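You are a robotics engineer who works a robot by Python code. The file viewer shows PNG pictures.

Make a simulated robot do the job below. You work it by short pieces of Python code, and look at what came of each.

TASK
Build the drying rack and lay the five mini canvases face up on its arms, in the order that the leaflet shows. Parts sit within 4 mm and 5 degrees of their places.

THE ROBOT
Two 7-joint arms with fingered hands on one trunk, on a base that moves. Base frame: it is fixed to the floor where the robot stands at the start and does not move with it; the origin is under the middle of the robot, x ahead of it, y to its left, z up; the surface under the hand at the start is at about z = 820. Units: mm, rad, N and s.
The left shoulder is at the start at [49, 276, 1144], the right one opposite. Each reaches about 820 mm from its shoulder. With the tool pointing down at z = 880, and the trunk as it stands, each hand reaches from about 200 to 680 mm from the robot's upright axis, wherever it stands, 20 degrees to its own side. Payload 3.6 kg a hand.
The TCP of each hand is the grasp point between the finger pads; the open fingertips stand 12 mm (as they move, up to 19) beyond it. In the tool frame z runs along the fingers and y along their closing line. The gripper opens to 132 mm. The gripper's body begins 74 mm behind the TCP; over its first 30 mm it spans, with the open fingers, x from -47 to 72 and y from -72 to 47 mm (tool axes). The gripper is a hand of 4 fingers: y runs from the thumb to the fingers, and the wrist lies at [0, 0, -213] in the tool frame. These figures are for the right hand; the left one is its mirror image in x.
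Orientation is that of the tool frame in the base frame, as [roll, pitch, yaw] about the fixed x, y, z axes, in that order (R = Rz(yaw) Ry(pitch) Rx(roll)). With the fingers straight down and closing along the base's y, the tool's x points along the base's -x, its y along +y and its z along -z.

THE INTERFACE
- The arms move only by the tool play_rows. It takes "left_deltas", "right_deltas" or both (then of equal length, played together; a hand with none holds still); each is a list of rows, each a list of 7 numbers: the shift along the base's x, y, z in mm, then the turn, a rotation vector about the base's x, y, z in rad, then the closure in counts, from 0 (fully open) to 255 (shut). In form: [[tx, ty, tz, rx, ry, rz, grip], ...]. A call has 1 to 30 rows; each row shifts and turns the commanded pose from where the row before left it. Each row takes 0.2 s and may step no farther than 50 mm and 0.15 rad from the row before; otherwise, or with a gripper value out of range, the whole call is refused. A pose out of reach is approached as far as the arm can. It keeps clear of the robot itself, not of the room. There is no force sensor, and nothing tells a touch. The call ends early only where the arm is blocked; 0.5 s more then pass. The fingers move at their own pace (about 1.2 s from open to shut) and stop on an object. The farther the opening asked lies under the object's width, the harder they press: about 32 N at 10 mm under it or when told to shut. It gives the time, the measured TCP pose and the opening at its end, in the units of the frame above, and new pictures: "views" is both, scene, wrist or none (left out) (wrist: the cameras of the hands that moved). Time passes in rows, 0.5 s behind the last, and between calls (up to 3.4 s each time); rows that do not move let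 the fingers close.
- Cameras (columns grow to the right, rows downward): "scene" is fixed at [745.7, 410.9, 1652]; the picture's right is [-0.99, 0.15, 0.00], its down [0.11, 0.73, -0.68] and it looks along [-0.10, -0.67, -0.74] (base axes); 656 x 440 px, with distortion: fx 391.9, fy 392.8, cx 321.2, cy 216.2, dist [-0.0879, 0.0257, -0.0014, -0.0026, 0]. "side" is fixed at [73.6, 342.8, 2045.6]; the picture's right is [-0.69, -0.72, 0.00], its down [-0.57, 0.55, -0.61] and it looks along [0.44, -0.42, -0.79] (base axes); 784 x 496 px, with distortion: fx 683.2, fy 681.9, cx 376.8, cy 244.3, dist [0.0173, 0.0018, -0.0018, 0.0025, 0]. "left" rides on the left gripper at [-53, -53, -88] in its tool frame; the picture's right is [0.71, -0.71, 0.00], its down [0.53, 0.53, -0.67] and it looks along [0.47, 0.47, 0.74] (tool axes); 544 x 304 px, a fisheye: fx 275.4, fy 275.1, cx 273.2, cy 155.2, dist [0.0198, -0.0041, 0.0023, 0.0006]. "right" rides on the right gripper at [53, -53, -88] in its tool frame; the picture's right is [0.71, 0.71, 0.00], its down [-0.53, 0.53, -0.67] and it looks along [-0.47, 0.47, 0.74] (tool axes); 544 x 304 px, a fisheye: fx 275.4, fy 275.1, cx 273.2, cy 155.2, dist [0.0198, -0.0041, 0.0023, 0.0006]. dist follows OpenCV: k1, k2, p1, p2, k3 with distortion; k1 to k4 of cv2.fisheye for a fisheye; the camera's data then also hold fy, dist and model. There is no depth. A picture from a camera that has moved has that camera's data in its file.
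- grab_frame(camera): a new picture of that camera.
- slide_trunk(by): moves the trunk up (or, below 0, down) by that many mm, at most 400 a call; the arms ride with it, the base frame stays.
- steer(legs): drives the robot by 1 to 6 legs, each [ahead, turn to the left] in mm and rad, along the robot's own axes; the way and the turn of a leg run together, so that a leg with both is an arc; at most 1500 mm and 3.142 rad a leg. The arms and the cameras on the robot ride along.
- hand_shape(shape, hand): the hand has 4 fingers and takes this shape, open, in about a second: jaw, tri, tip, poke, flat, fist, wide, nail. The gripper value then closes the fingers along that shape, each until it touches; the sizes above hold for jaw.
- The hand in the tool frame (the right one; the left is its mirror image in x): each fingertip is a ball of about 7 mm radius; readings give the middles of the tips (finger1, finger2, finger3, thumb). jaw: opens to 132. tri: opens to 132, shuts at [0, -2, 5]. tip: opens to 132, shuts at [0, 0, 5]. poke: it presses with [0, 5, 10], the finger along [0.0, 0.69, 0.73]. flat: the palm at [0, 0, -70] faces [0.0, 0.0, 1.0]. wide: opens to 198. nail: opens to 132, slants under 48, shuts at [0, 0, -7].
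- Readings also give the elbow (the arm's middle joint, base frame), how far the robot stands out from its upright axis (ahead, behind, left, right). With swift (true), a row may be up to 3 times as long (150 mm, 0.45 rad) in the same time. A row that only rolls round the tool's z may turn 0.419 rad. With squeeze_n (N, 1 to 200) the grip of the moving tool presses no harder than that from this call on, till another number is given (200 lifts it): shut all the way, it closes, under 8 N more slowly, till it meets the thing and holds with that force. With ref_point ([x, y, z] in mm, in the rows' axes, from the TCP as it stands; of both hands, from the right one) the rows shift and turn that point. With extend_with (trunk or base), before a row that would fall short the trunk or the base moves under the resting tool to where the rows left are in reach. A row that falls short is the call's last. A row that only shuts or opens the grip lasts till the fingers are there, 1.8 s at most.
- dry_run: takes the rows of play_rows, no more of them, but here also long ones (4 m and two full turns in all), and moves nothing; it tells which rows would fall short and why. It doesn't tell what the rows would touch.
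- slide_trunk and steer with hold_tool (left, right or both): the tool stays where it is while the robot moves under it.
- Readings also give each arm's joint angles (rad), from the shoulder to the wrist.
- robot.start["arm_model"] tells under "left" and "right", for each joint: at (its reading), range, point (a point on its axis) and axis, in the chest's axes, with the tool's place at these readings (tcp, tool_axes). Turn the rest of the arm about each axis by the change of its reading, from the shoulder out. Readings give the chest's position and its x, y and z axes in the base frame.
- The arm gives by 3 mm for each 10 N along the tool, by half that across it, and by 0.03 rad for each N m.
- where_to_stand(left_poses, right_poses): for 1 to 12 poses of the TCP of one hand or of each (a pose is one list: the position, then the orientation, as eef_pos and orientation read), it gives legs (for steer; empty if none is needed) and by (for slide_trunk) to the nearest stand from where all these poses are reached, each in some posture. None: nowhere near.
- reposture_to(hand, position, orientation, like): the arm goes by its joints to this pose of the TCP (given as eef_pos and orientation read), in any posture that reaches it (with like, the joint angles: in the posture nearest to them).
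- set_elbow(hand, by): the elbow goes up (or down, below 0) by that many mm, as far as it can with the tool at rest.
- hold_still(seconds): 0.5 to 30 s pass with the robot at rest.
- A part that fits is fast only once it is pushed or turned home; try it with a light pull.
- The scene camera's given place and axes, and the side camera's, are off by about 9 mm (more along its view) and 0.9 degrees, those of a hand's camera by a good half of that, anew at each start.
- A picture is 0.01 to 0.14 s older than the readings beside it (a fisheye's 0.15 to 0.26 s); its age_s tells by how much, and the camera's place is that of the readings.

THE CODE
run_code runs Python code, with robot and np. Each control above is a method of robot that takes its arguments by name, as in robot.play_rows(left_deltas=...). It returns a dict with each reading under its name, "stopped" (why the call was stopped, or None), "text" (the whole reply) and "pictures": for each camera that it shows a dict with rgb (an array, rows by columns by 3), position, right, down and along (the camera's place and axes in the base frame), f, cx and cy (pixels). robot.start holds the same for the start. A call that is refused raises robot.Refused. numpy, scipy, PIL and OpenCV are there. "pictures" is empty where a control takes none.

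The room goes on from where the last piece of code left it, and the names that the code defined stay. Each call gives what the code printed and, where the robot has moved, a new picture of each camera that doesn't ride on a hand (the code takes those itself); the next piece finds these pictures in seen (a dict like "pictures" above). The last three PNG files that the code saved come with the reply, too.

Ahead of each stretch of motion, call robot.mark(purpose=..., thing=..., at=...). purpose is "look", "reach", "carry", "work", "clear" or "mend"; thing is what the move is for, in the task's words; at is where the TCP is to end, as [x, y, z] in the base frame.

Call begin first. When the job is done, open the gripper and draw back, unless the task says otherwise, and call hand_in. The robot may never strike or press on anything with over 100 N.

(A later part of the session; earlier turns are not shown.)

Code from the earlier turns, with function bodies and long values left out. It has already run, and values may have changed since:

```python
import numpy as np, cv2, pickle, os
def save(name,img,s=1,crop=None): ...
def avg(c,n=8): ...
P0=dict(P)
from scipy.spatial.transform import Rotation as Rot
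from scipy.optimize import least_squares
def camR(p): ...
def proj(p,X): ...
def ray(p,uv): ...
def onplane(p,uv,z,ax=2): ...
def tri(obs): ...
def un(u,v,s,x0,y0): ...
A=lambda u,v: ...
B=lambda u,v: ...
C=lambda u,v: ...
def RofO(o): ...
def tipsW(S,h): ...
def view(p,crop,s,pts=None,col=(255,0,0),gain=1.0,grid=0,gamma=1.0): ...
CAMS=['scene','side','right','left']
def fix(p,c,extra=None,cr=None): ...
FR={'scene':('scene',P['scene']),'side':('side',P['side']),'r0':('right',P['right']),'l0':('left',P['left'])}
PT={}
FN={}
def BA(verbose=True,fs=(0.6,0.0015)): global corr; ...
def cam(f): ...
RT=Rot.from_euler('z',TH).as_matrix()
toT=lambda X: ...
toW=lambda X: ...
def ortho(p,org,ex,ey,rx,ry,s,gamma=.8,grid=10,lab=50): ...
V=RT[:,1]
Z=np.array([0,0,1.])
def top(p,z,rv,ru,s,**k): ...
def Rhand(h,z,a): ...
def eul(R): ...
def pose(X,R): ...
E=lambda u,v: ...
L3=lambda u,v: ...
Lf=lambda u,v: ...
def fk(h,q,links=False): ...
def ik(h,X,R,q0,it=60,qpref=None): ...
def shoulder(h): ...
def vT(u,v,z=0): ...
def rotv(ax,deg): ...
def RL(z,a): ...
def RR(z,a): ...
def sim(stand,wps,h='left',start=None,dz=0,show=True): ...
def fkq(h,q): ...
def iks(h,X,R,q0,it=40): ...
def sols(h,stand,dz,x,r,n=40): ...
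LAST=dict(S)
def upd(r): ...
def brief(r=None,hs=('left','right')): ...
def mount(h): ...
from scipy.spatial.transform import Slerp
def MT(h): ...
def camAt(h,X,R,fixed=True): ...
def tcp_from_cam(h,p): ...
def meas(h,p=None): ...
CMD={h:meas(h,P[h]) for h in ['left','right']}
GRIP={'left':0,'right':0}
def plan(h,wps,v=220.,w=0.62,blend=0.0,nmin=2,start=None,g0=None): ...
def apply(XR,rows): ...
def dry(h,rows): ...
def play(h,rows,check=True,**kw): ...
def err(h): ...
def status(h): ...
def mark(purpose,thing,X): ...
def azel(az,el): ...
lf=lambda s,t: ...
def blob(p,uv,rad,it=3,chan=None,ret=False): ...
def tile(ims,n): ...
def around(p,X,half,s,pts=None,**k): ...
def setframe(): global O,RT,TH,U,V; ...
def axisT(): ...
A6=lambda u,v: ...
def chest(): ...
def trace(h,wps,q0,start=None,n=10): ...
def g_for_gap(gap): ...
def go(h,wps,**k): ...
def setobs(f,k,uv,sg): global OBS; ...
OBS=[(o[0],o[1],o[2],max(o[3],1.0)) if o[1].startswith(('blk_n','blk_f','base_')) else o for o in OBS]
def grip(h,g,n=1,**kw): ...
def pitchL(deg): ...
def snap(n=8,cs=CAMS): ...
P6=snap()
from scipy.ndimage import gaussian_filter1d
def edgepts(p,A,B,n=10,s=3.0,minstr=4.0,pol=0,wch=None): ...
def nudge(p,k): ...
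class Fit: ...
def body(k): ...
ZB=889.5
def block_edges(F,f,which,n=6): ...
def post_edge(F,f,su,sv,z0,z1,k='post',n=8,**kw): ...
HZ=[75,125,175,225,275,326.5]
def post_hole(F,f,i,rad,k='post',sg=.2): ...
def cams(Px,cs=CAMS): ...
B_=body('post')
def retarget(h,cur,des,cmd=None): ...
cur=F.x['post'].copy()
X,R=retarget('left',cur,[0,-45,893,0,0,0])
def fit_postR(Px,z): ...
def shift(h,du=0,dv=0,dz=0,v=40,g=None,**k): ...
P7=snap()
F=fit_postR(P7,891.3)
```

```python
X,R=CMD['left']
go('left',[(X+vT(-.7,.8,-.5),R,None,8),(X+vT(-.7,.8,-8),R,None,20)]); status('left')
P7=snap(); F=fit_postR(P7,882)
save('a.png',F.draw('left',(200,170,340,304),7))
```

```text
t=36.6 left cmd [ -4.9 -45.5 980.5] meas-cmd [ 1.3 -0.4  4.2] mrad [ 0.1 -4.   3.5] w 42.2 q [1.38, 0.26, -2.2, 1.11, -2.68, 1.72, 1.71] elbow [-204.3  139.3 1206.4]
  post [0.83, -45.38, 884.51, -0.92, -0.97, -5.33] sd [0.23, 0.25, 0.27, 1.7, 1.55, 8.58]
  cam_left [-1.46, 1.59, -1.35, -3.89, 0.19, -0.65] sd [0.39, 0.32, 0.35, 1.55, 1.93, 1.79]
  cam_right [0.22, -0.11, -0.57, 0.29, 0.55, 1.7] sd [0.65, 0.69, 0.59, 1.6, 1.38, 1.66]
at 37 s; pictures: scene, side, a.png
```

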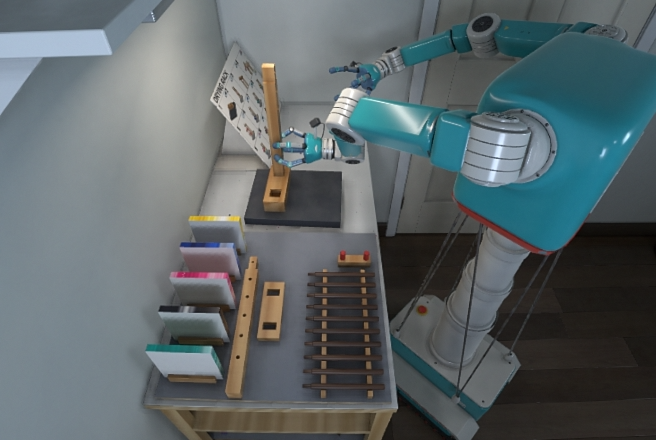

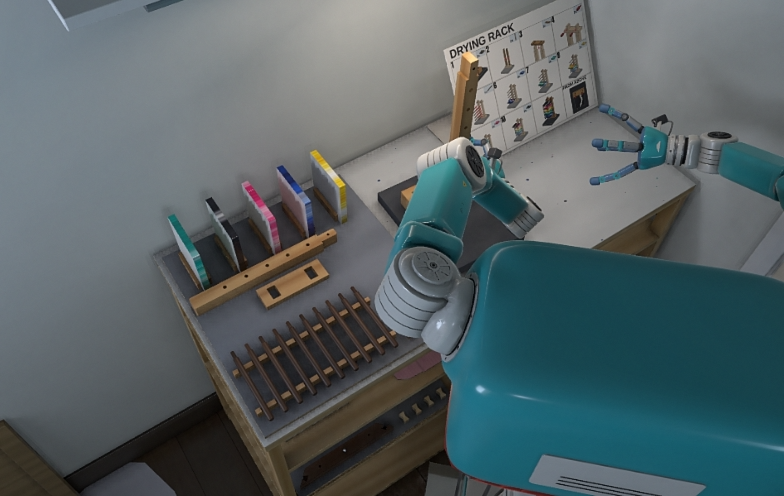

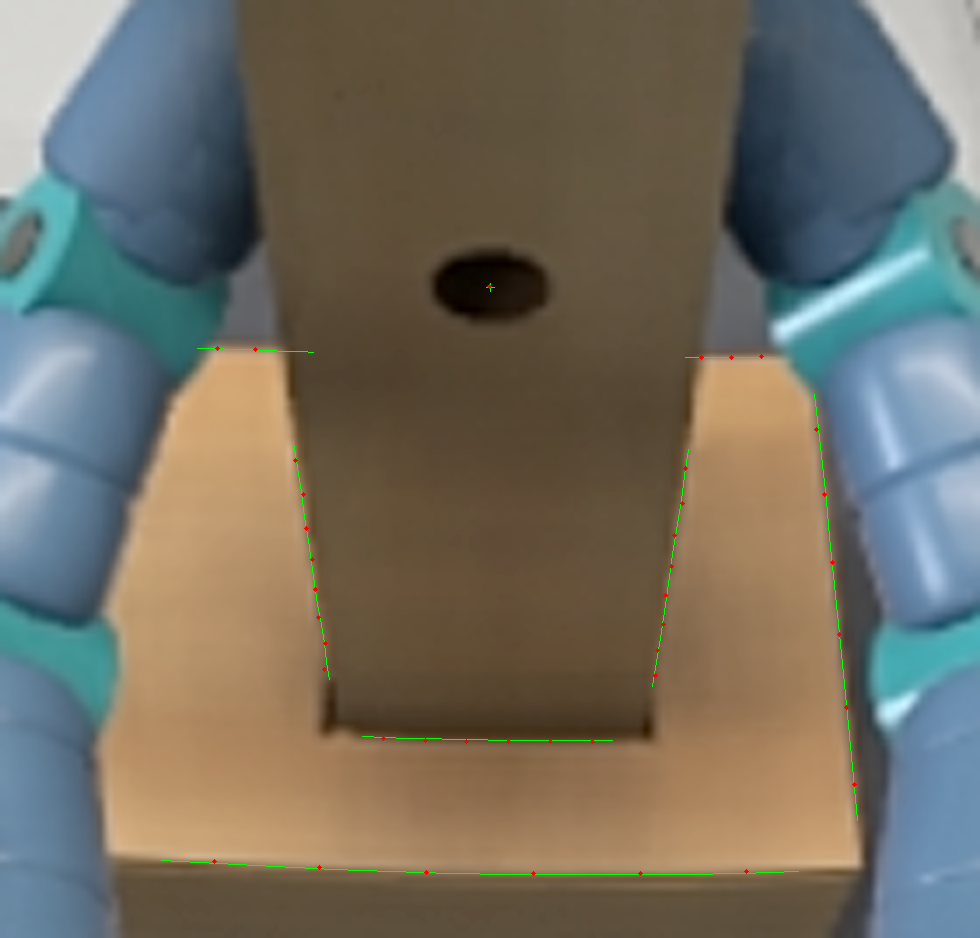

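```python
X,R=CMD['left']; mark('work','the first post',X-Z*34)
go('left',[(X+vT(-.9,.3,-.5),R,None,8),(X+vT(-.9,.3,-10),R,None,20)]); status('left')
P7=snap(); F=fit_postR(P7,874)
```

```text
t=38.1 left cmd [ -5.8 -45.2 970.5] meas-cmd [ 1.  -0.2  2.4] mrad [ 0.1 -3.2  2.6] w 42.2 q [1.36, 0.24, -2.21, 1.07, -2.69, 1.7, 1.72] elbow [-210.6  137.7 1193.8]
  post [-0.07, -44.84, 872.52, -0.84, -3.64, -7.28] sd [0.25, 0.28, 0.27, 1.78, 1.68, 8.84]
  cam_left [-1.03, 0.93, -0.84, -3.23, 1.35, 0.23] sd [0.39, 0.32, 0.36, 1.61, 2.02, 1.88]
  cam_right [-0.63, -0.19, -0.21, -0.1, -2.72, 2.63] sd [0.68, 0.7, 0.62, 1.69, 1.54, 1.7]
at 38 s; pictures: scene, side
```

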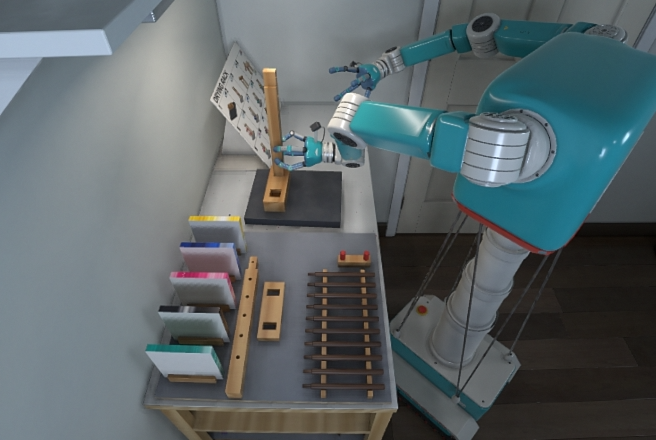

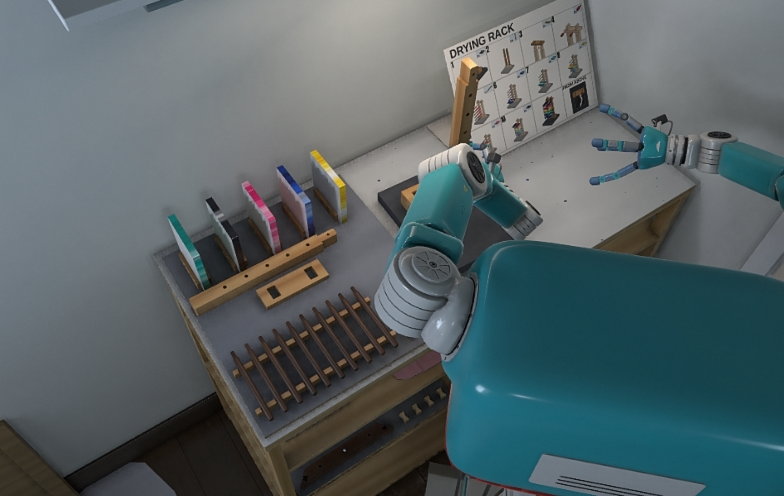

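```python
shift('left',0.2,0,-25.5,v=35); status('left')
P8=snap(); F=fit_postR(P8,850); F.report()
save('a.png',F.draw('left',(170,0,370,304),4)); save('b.png',F.draw('right',(150,0,400,100),7))
```

```text
t=39.7 left cmd [ -5.6 -45.2 945. ] meas-cmd [ 0.9 -0.5  4.7] mrad [-0.5 -3.9  3.1] w 42.2 q [1.29, 0.19, -2.22, 0.95, -2.71, 1.66, 1.72] elbow [-222.5  139.3 1169.2]
  post [1.11, -44.93, 849.68, -1.85, -3.6, 8.36] sd [0.31, 0.29, 0.27, 1.85, 1.85, 9.06]
  cam_left [-0.64, 0.6, 0.01, 2.69, 0.02, -0.83] sd [0.37, 0.31, 0.36, 1.87, 2.08, 2.0]
  cam_right [-1.86, -0.4, -1.04, 0.18, -0.29, 1.24] sd [0.68, 0.71, 0.66, 1.67, 1.5, 1.79]
left0:6/-0.08 left1:2/-0.13 right5:3/0.25 right6:6/0.23 right7:3/1.14 right8:6/-0.27 right9:6/0.06 right10:5/0.49 right11:6/-0.08 right12:5/0.54 right13:1/-0.43 scene14:6/0.24 scene15:6/-0.05 scene16:6/0.10 scene17:6/-0.17 scene18:6/-0.03 scene19:6/0.08 left20:4/0.14 left21:8/0.01 left22:8/-0.03 left23:8/0.05 right24:8/-0.24 right25:8/-0.01 right26:8/-0.08 right27:3/0.32 scene28:8/-0.38 scene29:8/0.17
[('left', [0.07, 0.5]), ('left', [0.01, -0.0]), ('right', [-0.06, -0.04]), ('right', [-0.08, -0.02]), ('right', [-0.14, 0.0]), ('side', [0.07, -0.02]), ('side', [0.11, -0.07]), ('side', [-0.2, 0.2]), ('side', [-0.02, -0.07])]
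at 40 s; pictures: scene, side, a.png, b.png
```

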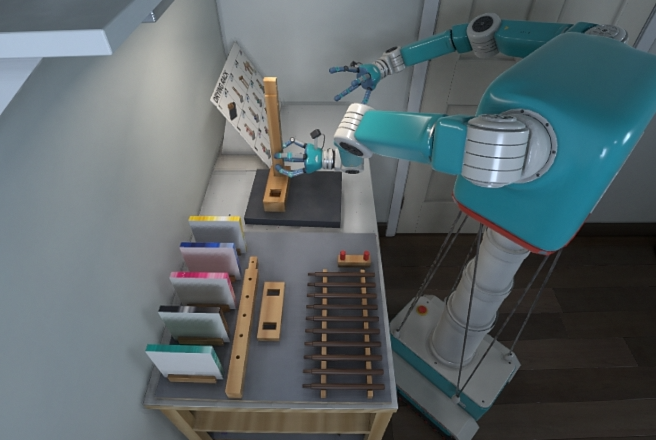

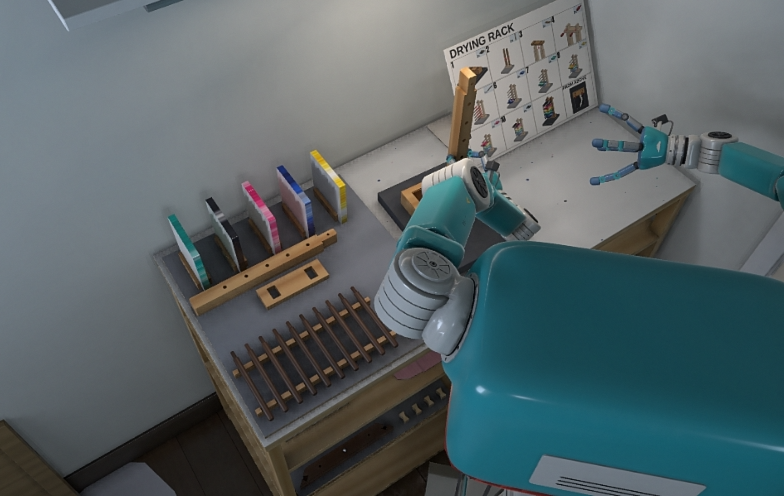

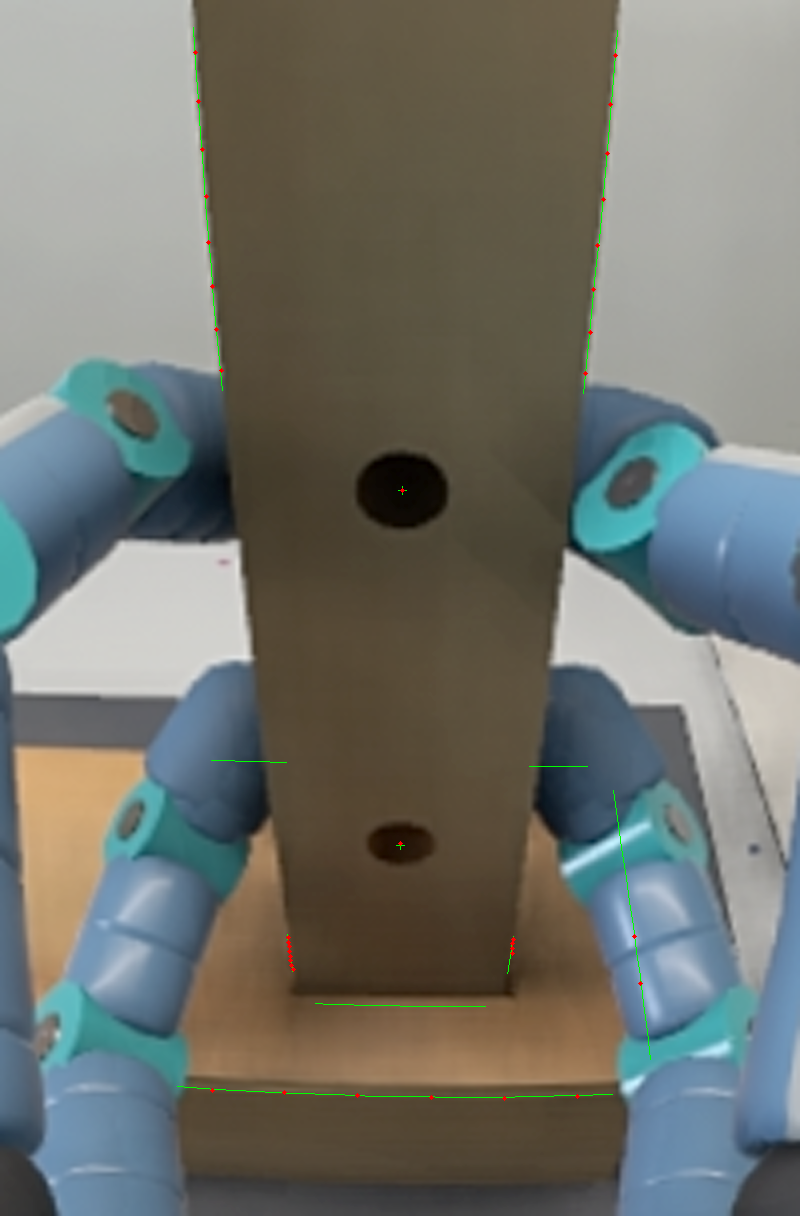

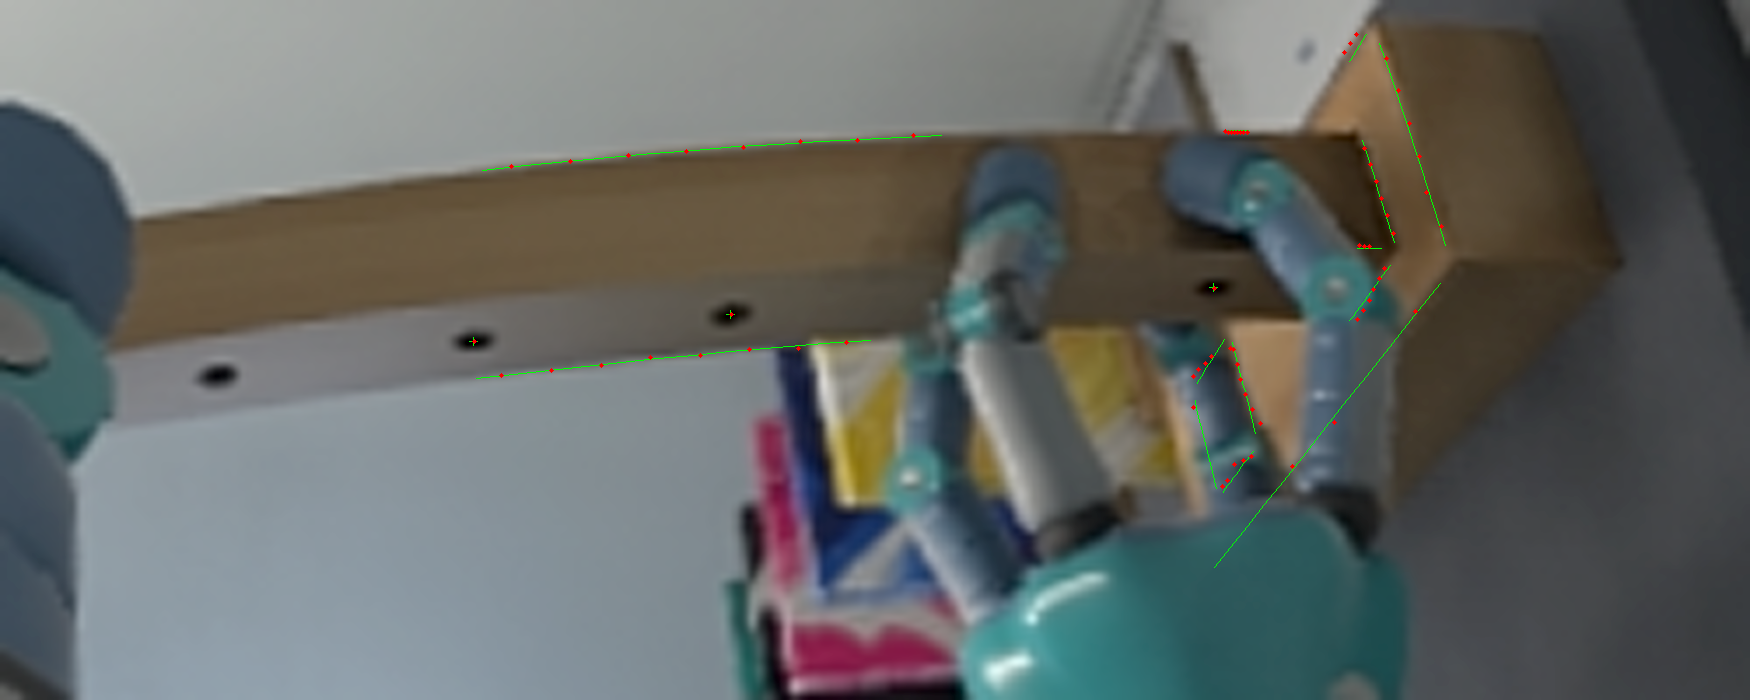

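```python
def holesR(Px,v,z=849.7,idx=(2,3,4)):
    c=fix(Px['right'],'right'); return np.array([blob(c,proj(c,toW([-15,v,z+HZ[i]]))[0],5) for i in idx]), blob(c,proj(c,PT['spot7'])[0],2.5)
def holesS(Px,v,z=849.7,idx=(3,4,5)):
    c=fix(Px['side'],'side'); return np.array([blob(c,proj(c,toW([-15,v,z+HZ[i]]))[0],3) for i in idx])
np.set_printoptions(precision=2)
print(holesR(P8,-45),holesS(P8,-45))
shift('left',0,0,-2.0,v=10); status('left'); Pa=snap(4); print(holesR(Pa,-45),holesS(Pa,-45))
shift('left',0,0,6.8,v=15); status('left'); Pb=snap(4); print(holesR(Pb,-45),holesS(Pb,-45))
```

```text
(array([[253.94,  44.48],
       [217.26,  48.27],
       [180.71,  53.2 ]]), array([336.13,   6.94])) [[465.92 122.44]
 [468.84 103.6 ]
 [471.52  83.54]]
t=40.8 left cmd [ -5.61 -45.19 943.  ] meas-cmd [ 0.72 -0.57  6.69] mrad [-0.11 -6.01  2.96] w 42.2 q [1.29, 0.19, -2.22, 0.94, -2.71, 1.66, 1.72] elbow [-222.82  135.09 1171.2 ]
(array([[254.07,  44.24],
       [217.15,  48.1 ],
       [180.48,  53.1 ]]), array([336.15,   6.71])) [[466.2  122.51]
 [469.19 103.64]
 [471.74  83.55]]
t=42.1 left cmd [ -5.61 -45.19 949.8 ] meas-cmd [ 0.54 -0.17  1.6 ] mrad [ 0.31 -1.02  2.91] w 42.5 q [1.3, 0.2, -2.22, 0.97, -2.7, 1.67, 1.72] elbow [-221.15  140.48 1175.  ]
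(array([[253.43,  44.92],
       [216.87,  48.62],
       [179.98,  53.74]]), array([335.78,   7.05])) [[465.78 122.22]
 [468.99 103.16]
 [471.74  82.84]]
at 42 s; pictures: scene, side
```

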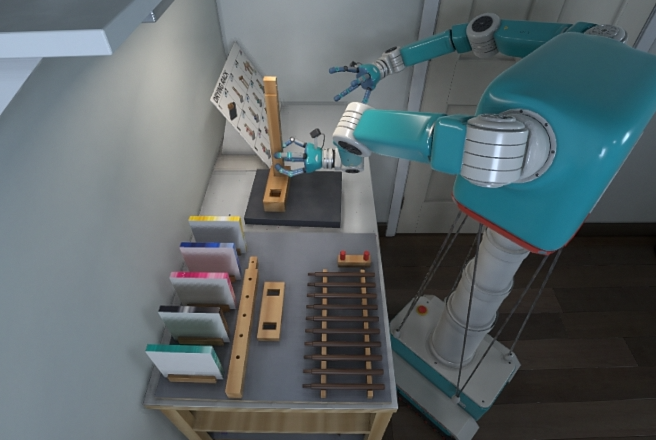

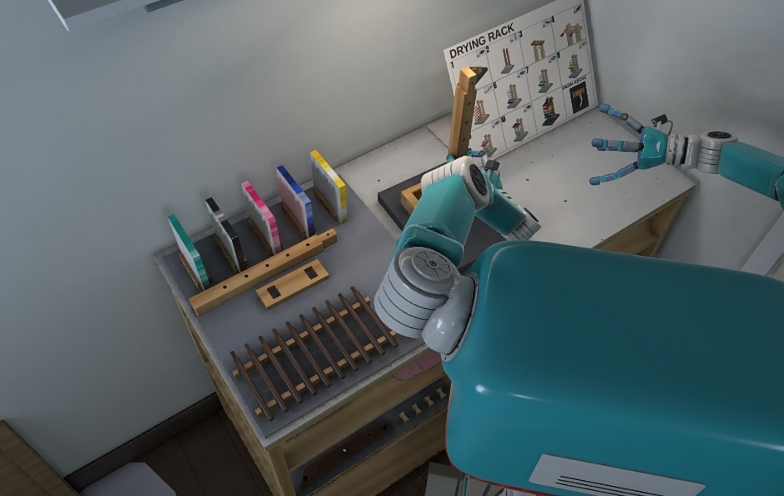

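```python
def prof_edge(p,x0,x1,y0,y1):
    g=p['rgb'][y0:y1,x0:x1].astype(float).mean((1,2)); d=np.abs(np.gradient(g)); j=np.argmax(d[1:-1])+1
    return y0+j+.5*(d[j-1]-d[j+1])/(d[j-1]-2*d[j]+d[j+1])
for nm,Px in [('seat',P8),('press',Pa),('pull',Pb)]:
    p=Px['left']; print(nm,blob(p,(270,122),17),blob(p,(270,211),12),'block front',round(prof_edge(p,250,290,265,280),2),'socket',round(prof_edge(p,255,285,243,255),2),'base back',round(prof_edge(p,176,190,168,180),2))
save('a.png',tile([view(Px['left'],(200,170,340,304),5) for Px in (Pa,Pb)],2))
```

```text
seat [270.  122.2] [269.57 210.45] block front 270.62 socket 248.98 base back 172.98
press [269.97 122.07] [269.48 210.38] block front 270.33 socket 248.91 base back 173.04
pull [269.98 122.96] [269.57 210.49] block front 270.11 socket 248.81 base back 172.78
at 42 s; pictures: a.png
```

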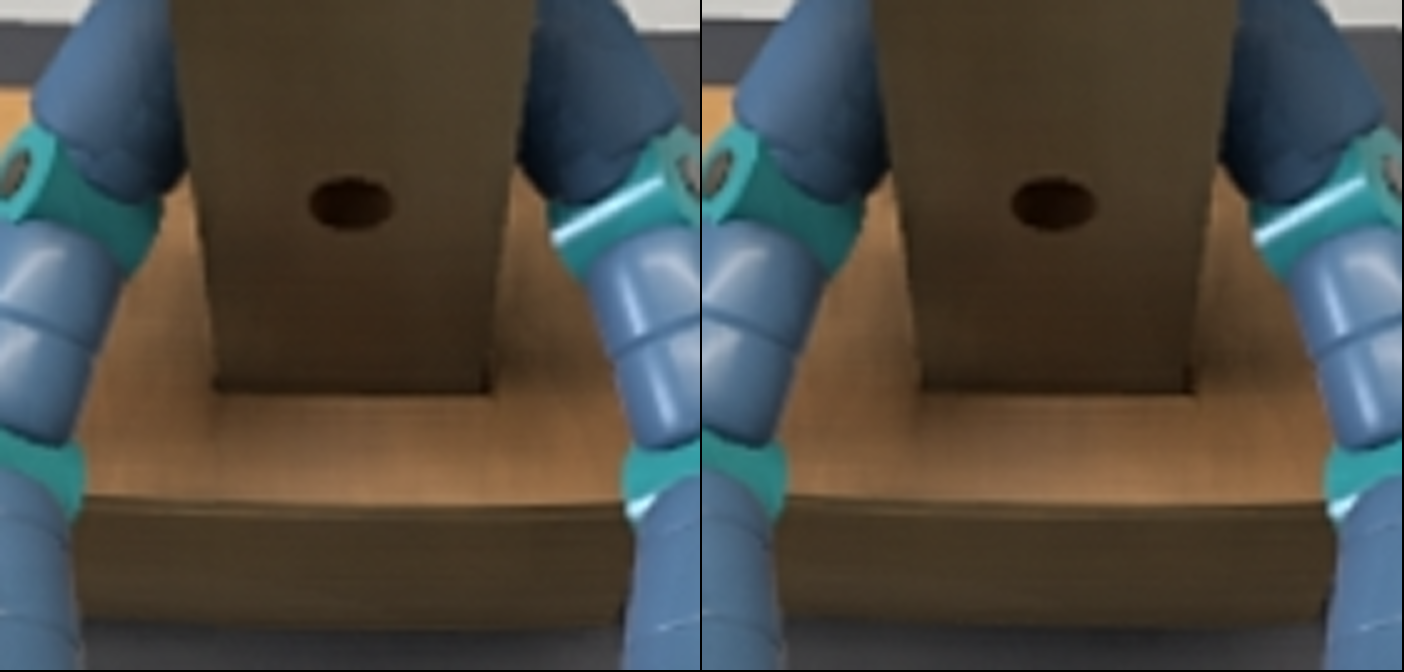

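```python
def regshift(a,b,box):
    x0,y0,x1,y1=box; ga=a['rgb'].astype(np.float32).mean(2); gb=b['rgb'].astype(np.float32).mean(2)
    W=np.array([[1,0,x0],[0,1,y0]],np.float32)
    try: cc,W=cv2.findTransformECC(ga[y0:y1,x0:x1],gb,W,cv2.MOTION_TRANSLATION,(3,100,1e-6),None,1)
    except cv2.error: return None
    return np.round([W[0,2]-x0,W[1,2]-y0,cc],2)
for nm,Px in [('seat',P8),('press',Pa),('pull',Pb)]:
    print(nm,'block',regshift(P7['right'],Px['right'],(362,2,386,45)),'leftcanvas',regshift(P7['right'],Px['right'],(525,45,544,68)),'spot8',regshift(P7['right'],Px['right'],(418,8,432,20)),
      'scene base far',regshift(P0['scene'],Px['scene'],(250,163,264,175)),'near',regshift(P0['scene'],Px['scene'],(335,215,348,226)),'side',regshift(P7['side'],Px['side'],(372,186,388,204)))
```

```text
seat block [ 0.29 -0.28  0.98] leftcanvas [ 0.04 -0.57  0.99] spot8 [ 0.3  -0.27  0.95] scene base far [ 0.02 -0.01  1.  ] near [-0.05  0.47  0.99] side [ 0. -0.  1.]
press block [ 0.25 -0.63  0.98] leftcanvas [ 0.4  -0.81  0.83] spot8 [ 0.34 -0.45  0.94] scene base far [ 0.03 -0.03  1.  ] near [-0.05  0.43  0.99] side [0. 0. 1.]
pull block [ 0.02 -0.07  0.98] leftcanvas [ 0.02 -0.05  1.  ] spot8 [ 0.01 -0.02  0.98] scene base far [ 0.01 -0.    1.  ] near [-0.08  0.41  0.99] side [ 0. -0.  1.]
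at 42 s; pictures: none, as the robot has not moved
```

```python
X,R=CMD['left']; mark('clear','the first post',X+vT(-65,30,25))
go('left',[(X+vT(0,0,-2),R,None,20)],nmin=1)
grip('left',g_for_gap(52))
go('left',[(X+vT(-45,0,0),R,None,120),(X+vT(-70,45,45),rotv(V,20)@R,None,200)]); status('left')
r=upd(robot.hand_shape(shape='tip',hand='left')); GRIP['left']=0; print(r['left_fingertips'],r['left_gripper_width']); status('left')
P9=snap(6)
save('l.png',view(P9['left'],(0,0,544,304),2,gamma=.9)); save('r.png',view(P9['right'],(130,0,400,180),5,gamma=.7))
```

```text
t=46.4 left cmd [-75.61  -0.19 994.8 ] meas-cmd [0.61 0.94 1.58] mrad [-1.67 -1.71 -0.32] w 79.2 q [1.56, 0.47, -2.1, 1.7, -2.46, 1.76, 1.82] elbow [-172.83  164.06 1279.3 ]
[[-91.6, -0.3, -5.3], [0.2, 74.3, 5.7], [91.8, -0.1, -6.5], [-0.2, -72.4, 4.5]] 131.2
t=47.3 left cmd [-75.61  -0.19 994.8 ] meas-cmd [1.   0.87 2.49] mrad [0.03 0.45 1.07] w 131.2 q [1.56, 0.47, -2.1, 1.7, -2.46, 1.76, 1.82] elbow [-172.83  164.06 1279.3 ]
at 47 s; pictures: scene, side, l.png, r.png
```

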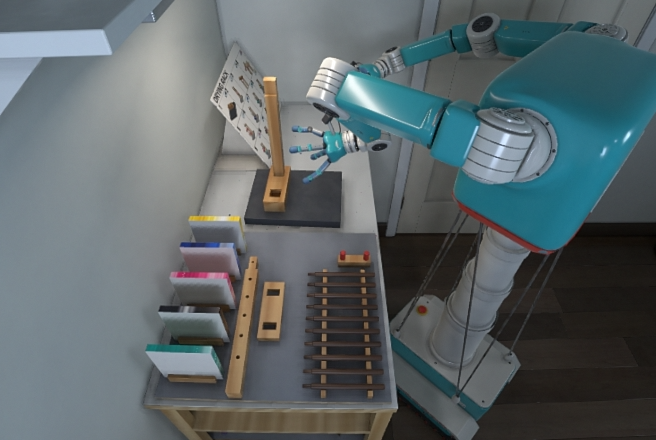

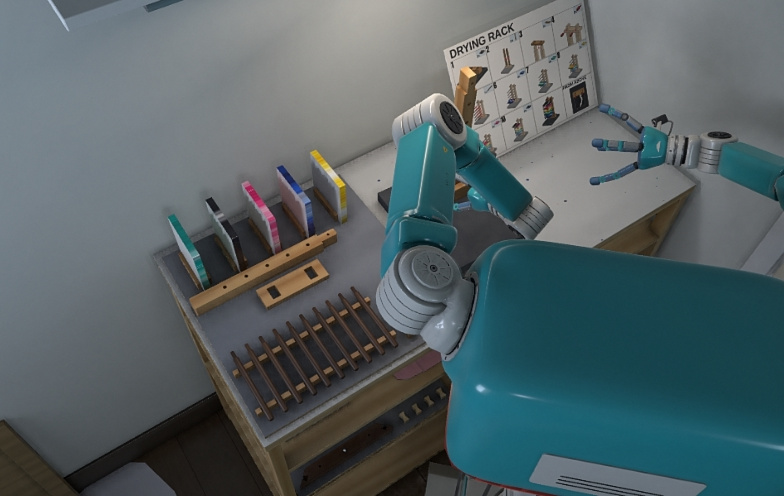

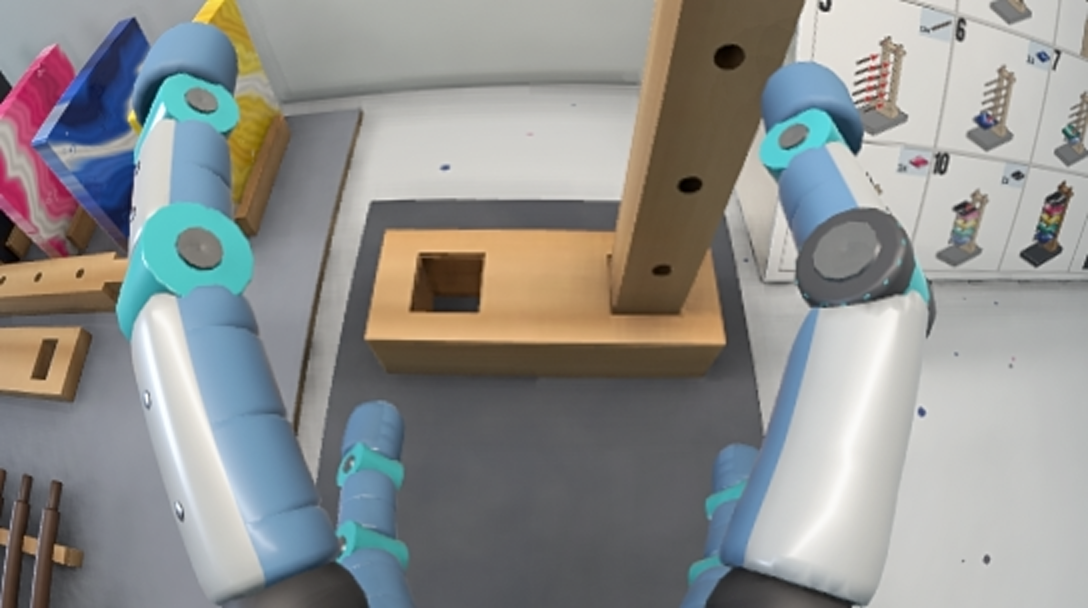

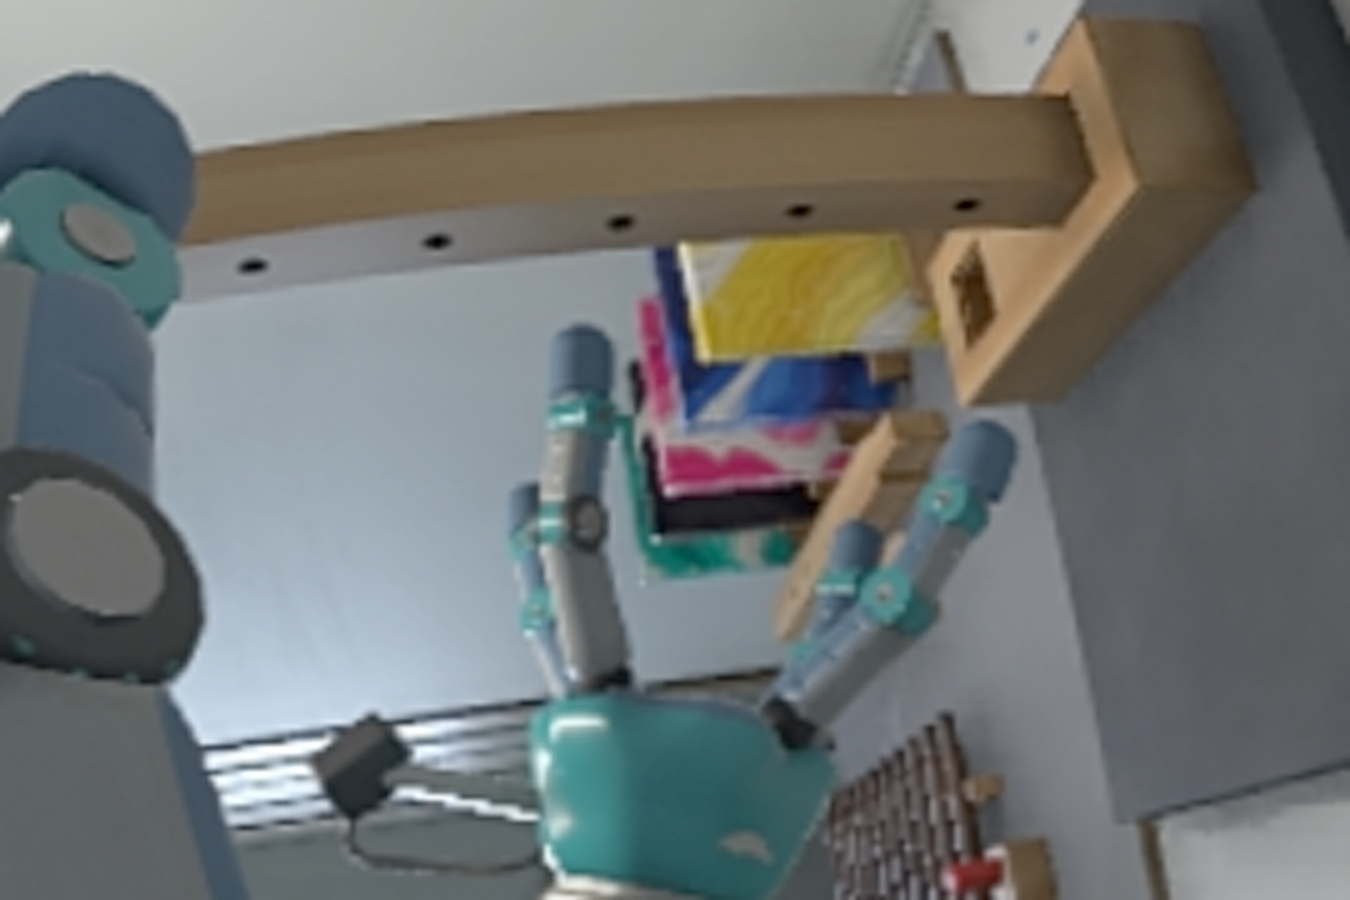

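```python
np.set_printoptions(precision=1)
FR['l6']=('left',P6['left']); FR['l9']=('left',P9['left']); FR['r9']=('right',P9['right']); FR['side9']=('side',P9['side'])
for i in range(6): PT[f'R_h{i+1}']=toW([-15,-45,849.7+HZ[i]])
def addblobs(f,ks,sg=.2,dia=8.,maxd=4,verbose=True):
    c=cam(f); out=[]
    for k in ks:
        q=proj(c,PT[k])[0]; d=np.linalg.norm(PT[k]-c['position']); rad=max(2.5,(dia if not k.startswith('spot') else 4)/2*c['f']/d*1.5)
        b=blob(c,q,rad,ret=True) if (0<q[0]<c['rgb'].shape[1] and 0<q[1]<c['rgb'].shape[0]) else None
        if b is not None and np.linalg.norm(b[0]-q)<maxd and b[1]>.2: setobs(f,k,b[0],sg); out.append((k,np.round(b[0]-q,1).tolist()))
    if verbose: print(f,out)
addblobs('l9',['R_h1','R_h2','R_h3','spot7','spot0','spot2','spot3','pB_h4','pB_h5'],.25)
addblobs('r9',['R_h1','R_h2','R_h3','R_h4','R_h5','spot7','spot8','spot0'])
addblobs('side9',['R_h6','pB_h1','pB_h2','pB_h3','pB_h4','pB_h5','pB_h6'],.15)
addblobs('l6',['spot7','spot2','spot3','pB_h6'],.3); addblobs('l5',['pB_h6'],.3)
FR['side8']=('side',P8['side']); addblobs('side8',['R_h4','R_h5'],.3)
L2=lambda u,v:un(u,v,2,0,0)
BA(); print({k:np.round(v*[1,1,1,1e3,1e3,1e3],1).tolist() for k,v in FN.items()})
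for k in PT:
    if k.startswith(('R_','pB','sock')): print(k,toT(PT[k]),end='; ')
F=Fit({'left':cam('l9'),'right':cam('r9'),'scene':fix(P9['scene'],'scene'),'side':cam('side')},{'blk':([30.1,79.9,16.05],[.2,.2,.1])})
block_edges(F,'left','front right left backH Lf Lb Ll Lr'); block_edges(F,'right','front right Lf Lr Lb Ll'); block_edges(F,'scene','front backH Lf Lb Ll Lr'); block_edges(F,'side','front left right backH Lf Lb Ll Lr Rf Rb Rl Rr')
print(); F.solve(); F.report()
save('a.png',tile([top(cam('l9'),889.5,(90,-90),(45,-45),6,gamma=1),top(cam('r9'),889.5,(90,-90),(45,-45),6)],1))
```

```text
l9 [('R_h1', [0.8, -1.9]), ('R_h2', [1.2, -1.8]), ('R_h3', [1.6, -1.4]), ('spot7', [0.3, -1.3]), ('spot0', [0.3, -0.8]), ('spot2', [0.4, -1.0]), ('spot3', [0.4, -0.6]), ('pB_h4', [-0.2, -1.4]), ('pB_h5', [-0.0, -1.4])]
r9 [('R_h1', [1.1, -0.2]), ('R_h2', [1.4, -0.2]), ('R_h3', [1.3, -0.3]), ('R_h4', [1.5, -0.2]), ('R_h5', [1.5, -0.3]), ('spot7', [0.6, 0.1]), ('spot8', [1.2, -0.1]), ('spot0', [2.0, 0.0])]
side9 [('R_h6', [0.2, 0.0]), ('pB_h1', [0.0, 0.1]), ('pB_h2', [0.0, -0.0]), ('pB_h3', [-0.1, -0.0]), ('pB_h4', [-0.1, 0.1]), ('pB_h5', [-0.0, -0.0]), ('pB_h6', [-0.1, 0.0])]
l6 [('spot7', [-0.3, -2.2]), ('spot3', [-0.0, -1.3]), ('pB_h6', [-0.6, -2.4])]
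l5 []
side8 [('R_h4', [-0.2, 0.4]), ('R_h5', [0.1, 0.2])]
scene [-2.  -0.8  0.9] [18.4  3.3 10.9] sd [1.6 1.3 1.3 1.3 1.5 1.1]
side [-4.1 -5.5  1.2] [-9.7 -3.8 -1.4] sd [1.6 1.8 1.4 1.3 1.2 0.7]
right [-5.  -0.7 -4.4] [-5.7  8.5 -1.7] sd [0.6 0.5 0.7 1.1 1.3 1.4]
left [ 1.6 -3.1 -4.4] [ 7.7  1.  -2.9] sd [0.5 0.5 0.5 1.7 1.2 1.2]
rms 0.34736454078901774
{'r0': [0.0, -0.0, -0.9, 0.4, 0.5, -1.3], 'l0': [0.4, -0.2, 0.7, 0.4, 0.3, 0.1], 'l1': [0.7, -0.4, -0.6, 0.4, 0.2, 1.3], 'r1': [0.0, -0.1, 0.1, 0.1, -0.5, 0.5], 'r2': [0.1, 0.3, -0.1, -0.9, 0.2, 0.1], 'l2': [-0.1, -0.8, 0.1, 1.0, 0.5, 0.2], 'l3': [-0.3, -0.2, 0.0, 0.2, -0.4, 0.2], 'r3': [0.3, 0.0, -0.0, -0.5, 1.5, 0.3], 'l4': [-0.5, 0.3, -2.1, -0.1, -0.7, -0.1], 'l5': [0.0, 0.0, 0.0, 0.0, 0.0, -0.0], 'l6': [0.2, 0.9, 0.3, -1.1, 0.3, -1.4], 'l9': [-0.2, 0.4, 0.6, -0.5, -0.1, -0.5], 'r9': [-0.6, -0.2, 0.9, 0.6, -1.3, 0.3]}
pB_h1 [ 18.1 519.6 859. ]; pB_h2 [ 20.2 469.8 859.1]; pB_h3 [ 22.4 420.  859.1]; pB_h4 [ 24.8 370.3 859. ]; pB_h5 [ 26.9 320.4 859.2]; pB_h6 [ 29.3 268.9 859.3]; sockL [ -0.1  44.6 889.9]; sockR [  0.1 -44.9 889.8]; R_h1 [-14.7 -45.4 924.9]; R_h2 [-14.8 -45.6 974.5]; R_h3 [ -14.9  -45.7 1024.4]; R_h4 [ -14.7  -44.8 1073.9]; R_h5 [ -14.9  -45.4 1123.9]; R_h6 [ -11.3  -48.9 1172.1]; 
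  blk [30.04, 79.87, 16.03] sd [0.1, 0.13, 0.06]
  cam_left [-0.06, 0.4, 0.17, -0.96, -0.78, 1.01] sd [0.54, 0.51, 0.42, 2.04, 2.01, 1.66]
  cam_right [-0.0, -0.07, 0.37, -0.69, 1.35, 0.34] sd [0.73, 0.78, 0.86, 1.61, 1.46, 2.25]
  cam_scene [-0.05, 0.59, -0.09, -0.31, -0.05, -0.01] sd [0.93, 0.92, 1.48, 0.81, 0.8, 0.99]
  cam_side [-0.14, 0.34, -0.27, -0.18, 0.05, 0.13] sd [1.08, 1.08, 1.42, 0.69, 0.69, 0.95]
left0:6/0.03 left1:6/0.04 left2:6/0.09 left3:6/-0.14 left4:6/-0.11 left5:6/0.28 left6:6/0.13 left7:6/-0.23 right8:6/-0.13 right9:6/0.06 right10:6/0.04 right11:6/-0.07 right12:6/0.12 right13:6/0.04 scene14:6/0.11 scene15:6/0.03 scene16:6/0.08 scene17:6/-0.20 scene18:6/-0.03 scene19:6/0.09 side20:6/-0.05 side21:6/-0.07 side22:5/-0.10 side23:6/-0.01 side24:6/-0.01 side25:6/-0.03 side26:6/0.13 side27:6/0.07 side28:6/0.09 side29:6/0.06 side30:6/-0.00 side31:6/-0.02
[]
at 47 s; pictures: a.png
```

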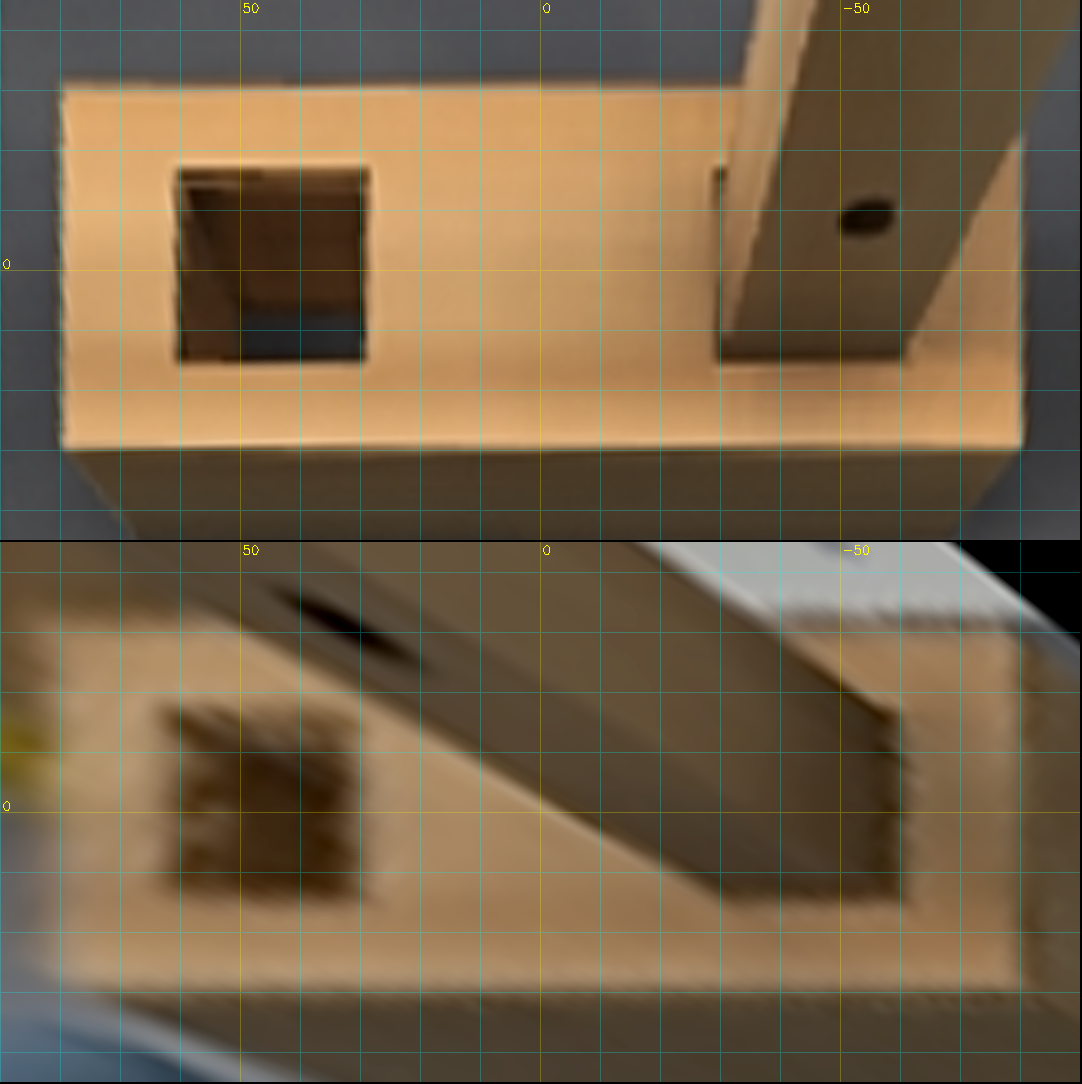

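```python
OBS=[o for o in OBS if o[1]!='R_h6']; ZB=889.8
dB=PT['pB_h5']-PT['pB_h1']; dB[2]=0; dB/=np.linalg.norm(dB); nB=np.cross(Z,dB)   # nB ~ +u
footB=PT['pB_h1']-dB*75; GB=footB+dB*171; GB[2]=859; print(toT(GB),nB@RT)
RB=Rhand('left',-Z,dB-nB); print(RB.T@nB)
def slerp(R1,R2,s): return Slerp([0,1],Rot.from_matrix([R1,R2]))(s).as_matrix()
def g_for_w(w): return float(np.clip(255*(1-w/132),0,255))
Rm=RL((.35,0,-1),(.8,-.6,.3))
wps=[(toW([-60,150,1020]),Rm,40),(toW([-20,380,985]),slerp(Rm,RB,.8),100),(GB+Z*50,RB,g_for_w(44),150)]
rows=plan('left',wps,v=220,w=.7,blend=.4); print(len(rows),dry('left',rows))
trace('left',[(str(i),w[0],w[1]) for i,w in enumerate(wps)],LAST['left_joint angles'])
tipn=np.array([[-92,0,-6],[0,73,5],[92,0,-6],[0,-73,5],[-60,-60,-100.]])
for i in range(0,len(rows)+1,3):
    x,r=apply(CMD['left'],rows[:i]); print(i,toT(x+tipn@r.T).round().tolist())
```

```text
[ 22.3 423.7 859. ] [1. 0. 0.]
[-0.  1.  0.]
25 every row is in reach
0        [1.87, 1.22, -2.26, 2.04, -1.84, 0.92, 0.57] err 0.0 0.0 minmargin 0.31 elbow [-132.6  368.5 1410.8]
1        [1.9, 1.81, -2.54, 1.85, -1.41, 0.79, -1.86] err 0.0 0.0 minmargin 0.02 elbow [-194.4  544.7 1380.8]
2        [1.47, 1.56, -2.42, 1.48, -0.98, 0.62, -2.59] err 0.0 0.0 minmargin 0.02 elbow [-148.1  490.4 1346.2]
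0 [[-60.0, 65.0, 1058.0], [-88.0, 51.0, 944.0], [-102.0, -66.0, 936.0], [-53.0, -51.0, 1042.0], [-142.0, 0.0, 1108.0]]
3 [[-45.0, 83.0, 1063.0], [-89.0, 79.0, 954.0], [-112.0, -36.0, 940.0], [-49.0, -33.0, 1039.0], [-124.0, 19.0, 1120.0]]
6 [[-10.0, 121.0, 1067.0], [-85.0, 144.0, 979.0], [-133.0, 39.0, 958.0], [-43.0, 14.0, 1030.0], [-79.0, 60.0, 1137.0]]
9 [[18.0, 157.0, 1059.0], [-72.0, 208.0, 1004.0], [-146.0, 118.0, 985.0], [-46.0, 66.0, 1021.0], [-38.0, 95.0, 1139.0]]
12 [[35.0, 190.0, 1044.0], [-39.0, 275.0, 1007.0], [-140.0, 215.0, 992.0], [-60.0, 130.0, 1007.0], [-30.0, 140.0, 1125.0]]
15 [[36.0, 224.0, 1026.0], [-0.0, 333.0, 1000.0], [-117.0, 319.0, 988.0], [-76.0, 209.0, 994.0], [-40.0, 197.0, 1109.0]]
18 [[25.0, 266.0, 1008.0], [33.0, 382.0, 990.0], [-80.0, 415.0, 986.0], [-86.0, 297.0, 983.0], [-52.0, 263.0, 1094.0]]
21 [[19.0, 307.0, 965.0], [67.0, 414.0, 952.0], [-27.0, 485.0, 958.0], [-74.0, 377.0, 949.0], [-50.0, 326.0, 1056.0]]
24 [[26.0, 331.0, 917.0], [94.0, 426.0, 906.0], [16.0, 514.0, 917.0], [-52.0, 418.0, 906.0], [-36.0, 359.0, 1011.0]]
at 47 s; pictures: scene, side
```

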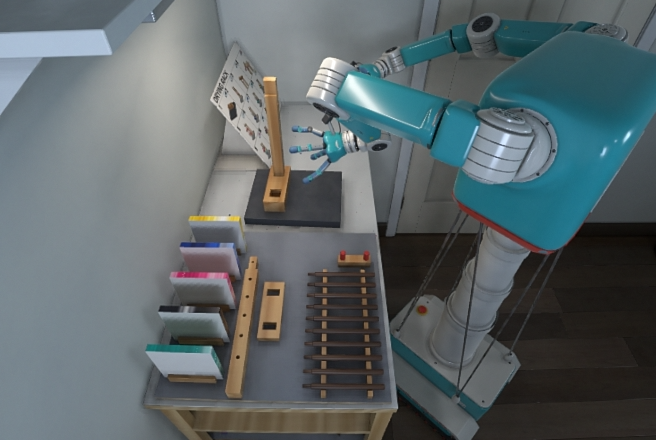

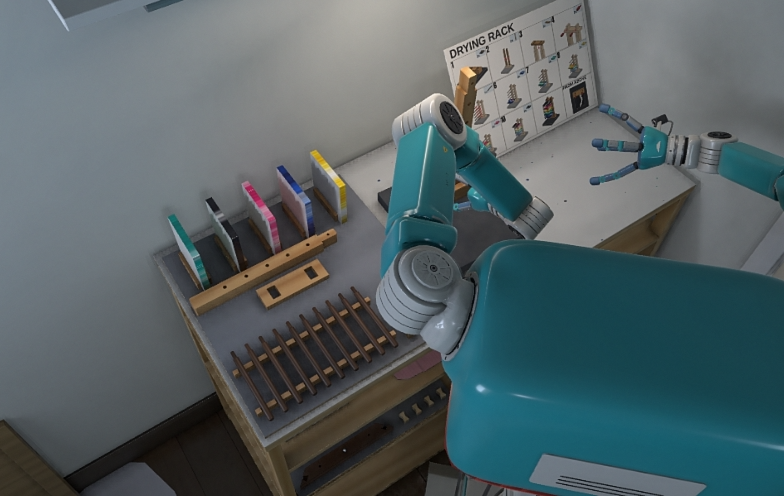

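```python
mark('reach','the second post',GB-Z*1)
play('left',rows,check=False); status('left'); print(LAST['left_fingertips'])
P10=snap(6); FR['l10']=('left',P10['left']); l10=cam('l10')
addblobs('l10',['pB_h1','pB_h2','pB_h3','pB_h4','pB_h5'])
save('l.png',view(P10['left'],(0,0,544,304),3,proj(l10,[PT[f'pB_h{i}'] for i in range(1,7)]),gamma=.9)); save('r.png',view(P10['right'],(200,20,360,160),8,gamma=.7))
save('a.png',tile([view(P10['scene'],(150,220,330,400),5),view(P10['side'],(170,150,350,330),5)],2))
```

```text
t=52.8 left cmd [ 22.3 423.7 909. ] meas-cmd [-0.   0.6  2.8] mrad [-0.6 -3.5  2.8] w 43.1 q [1.31, 1.64, -2.17, 1.51, -1.13, 0.71, -2.51] elbow [-156.1  512.6 1335.3]
[[-95.8, 0.3, -8.3], [-0.1, 28.2, 5.0], [94.5, 0.5, -7.2], [0.7, -27.6, 4.7]]
l10 [('pB_h1', [1.1, 0.8]), ('pB_h2', [1.0, 0.9]), ('pB_h3', [1.8, 2.4]), ('pB_h4', [2.2, 2.9])]
at 53 s; pictures: scene, side, l.png, r.png, a.png
```

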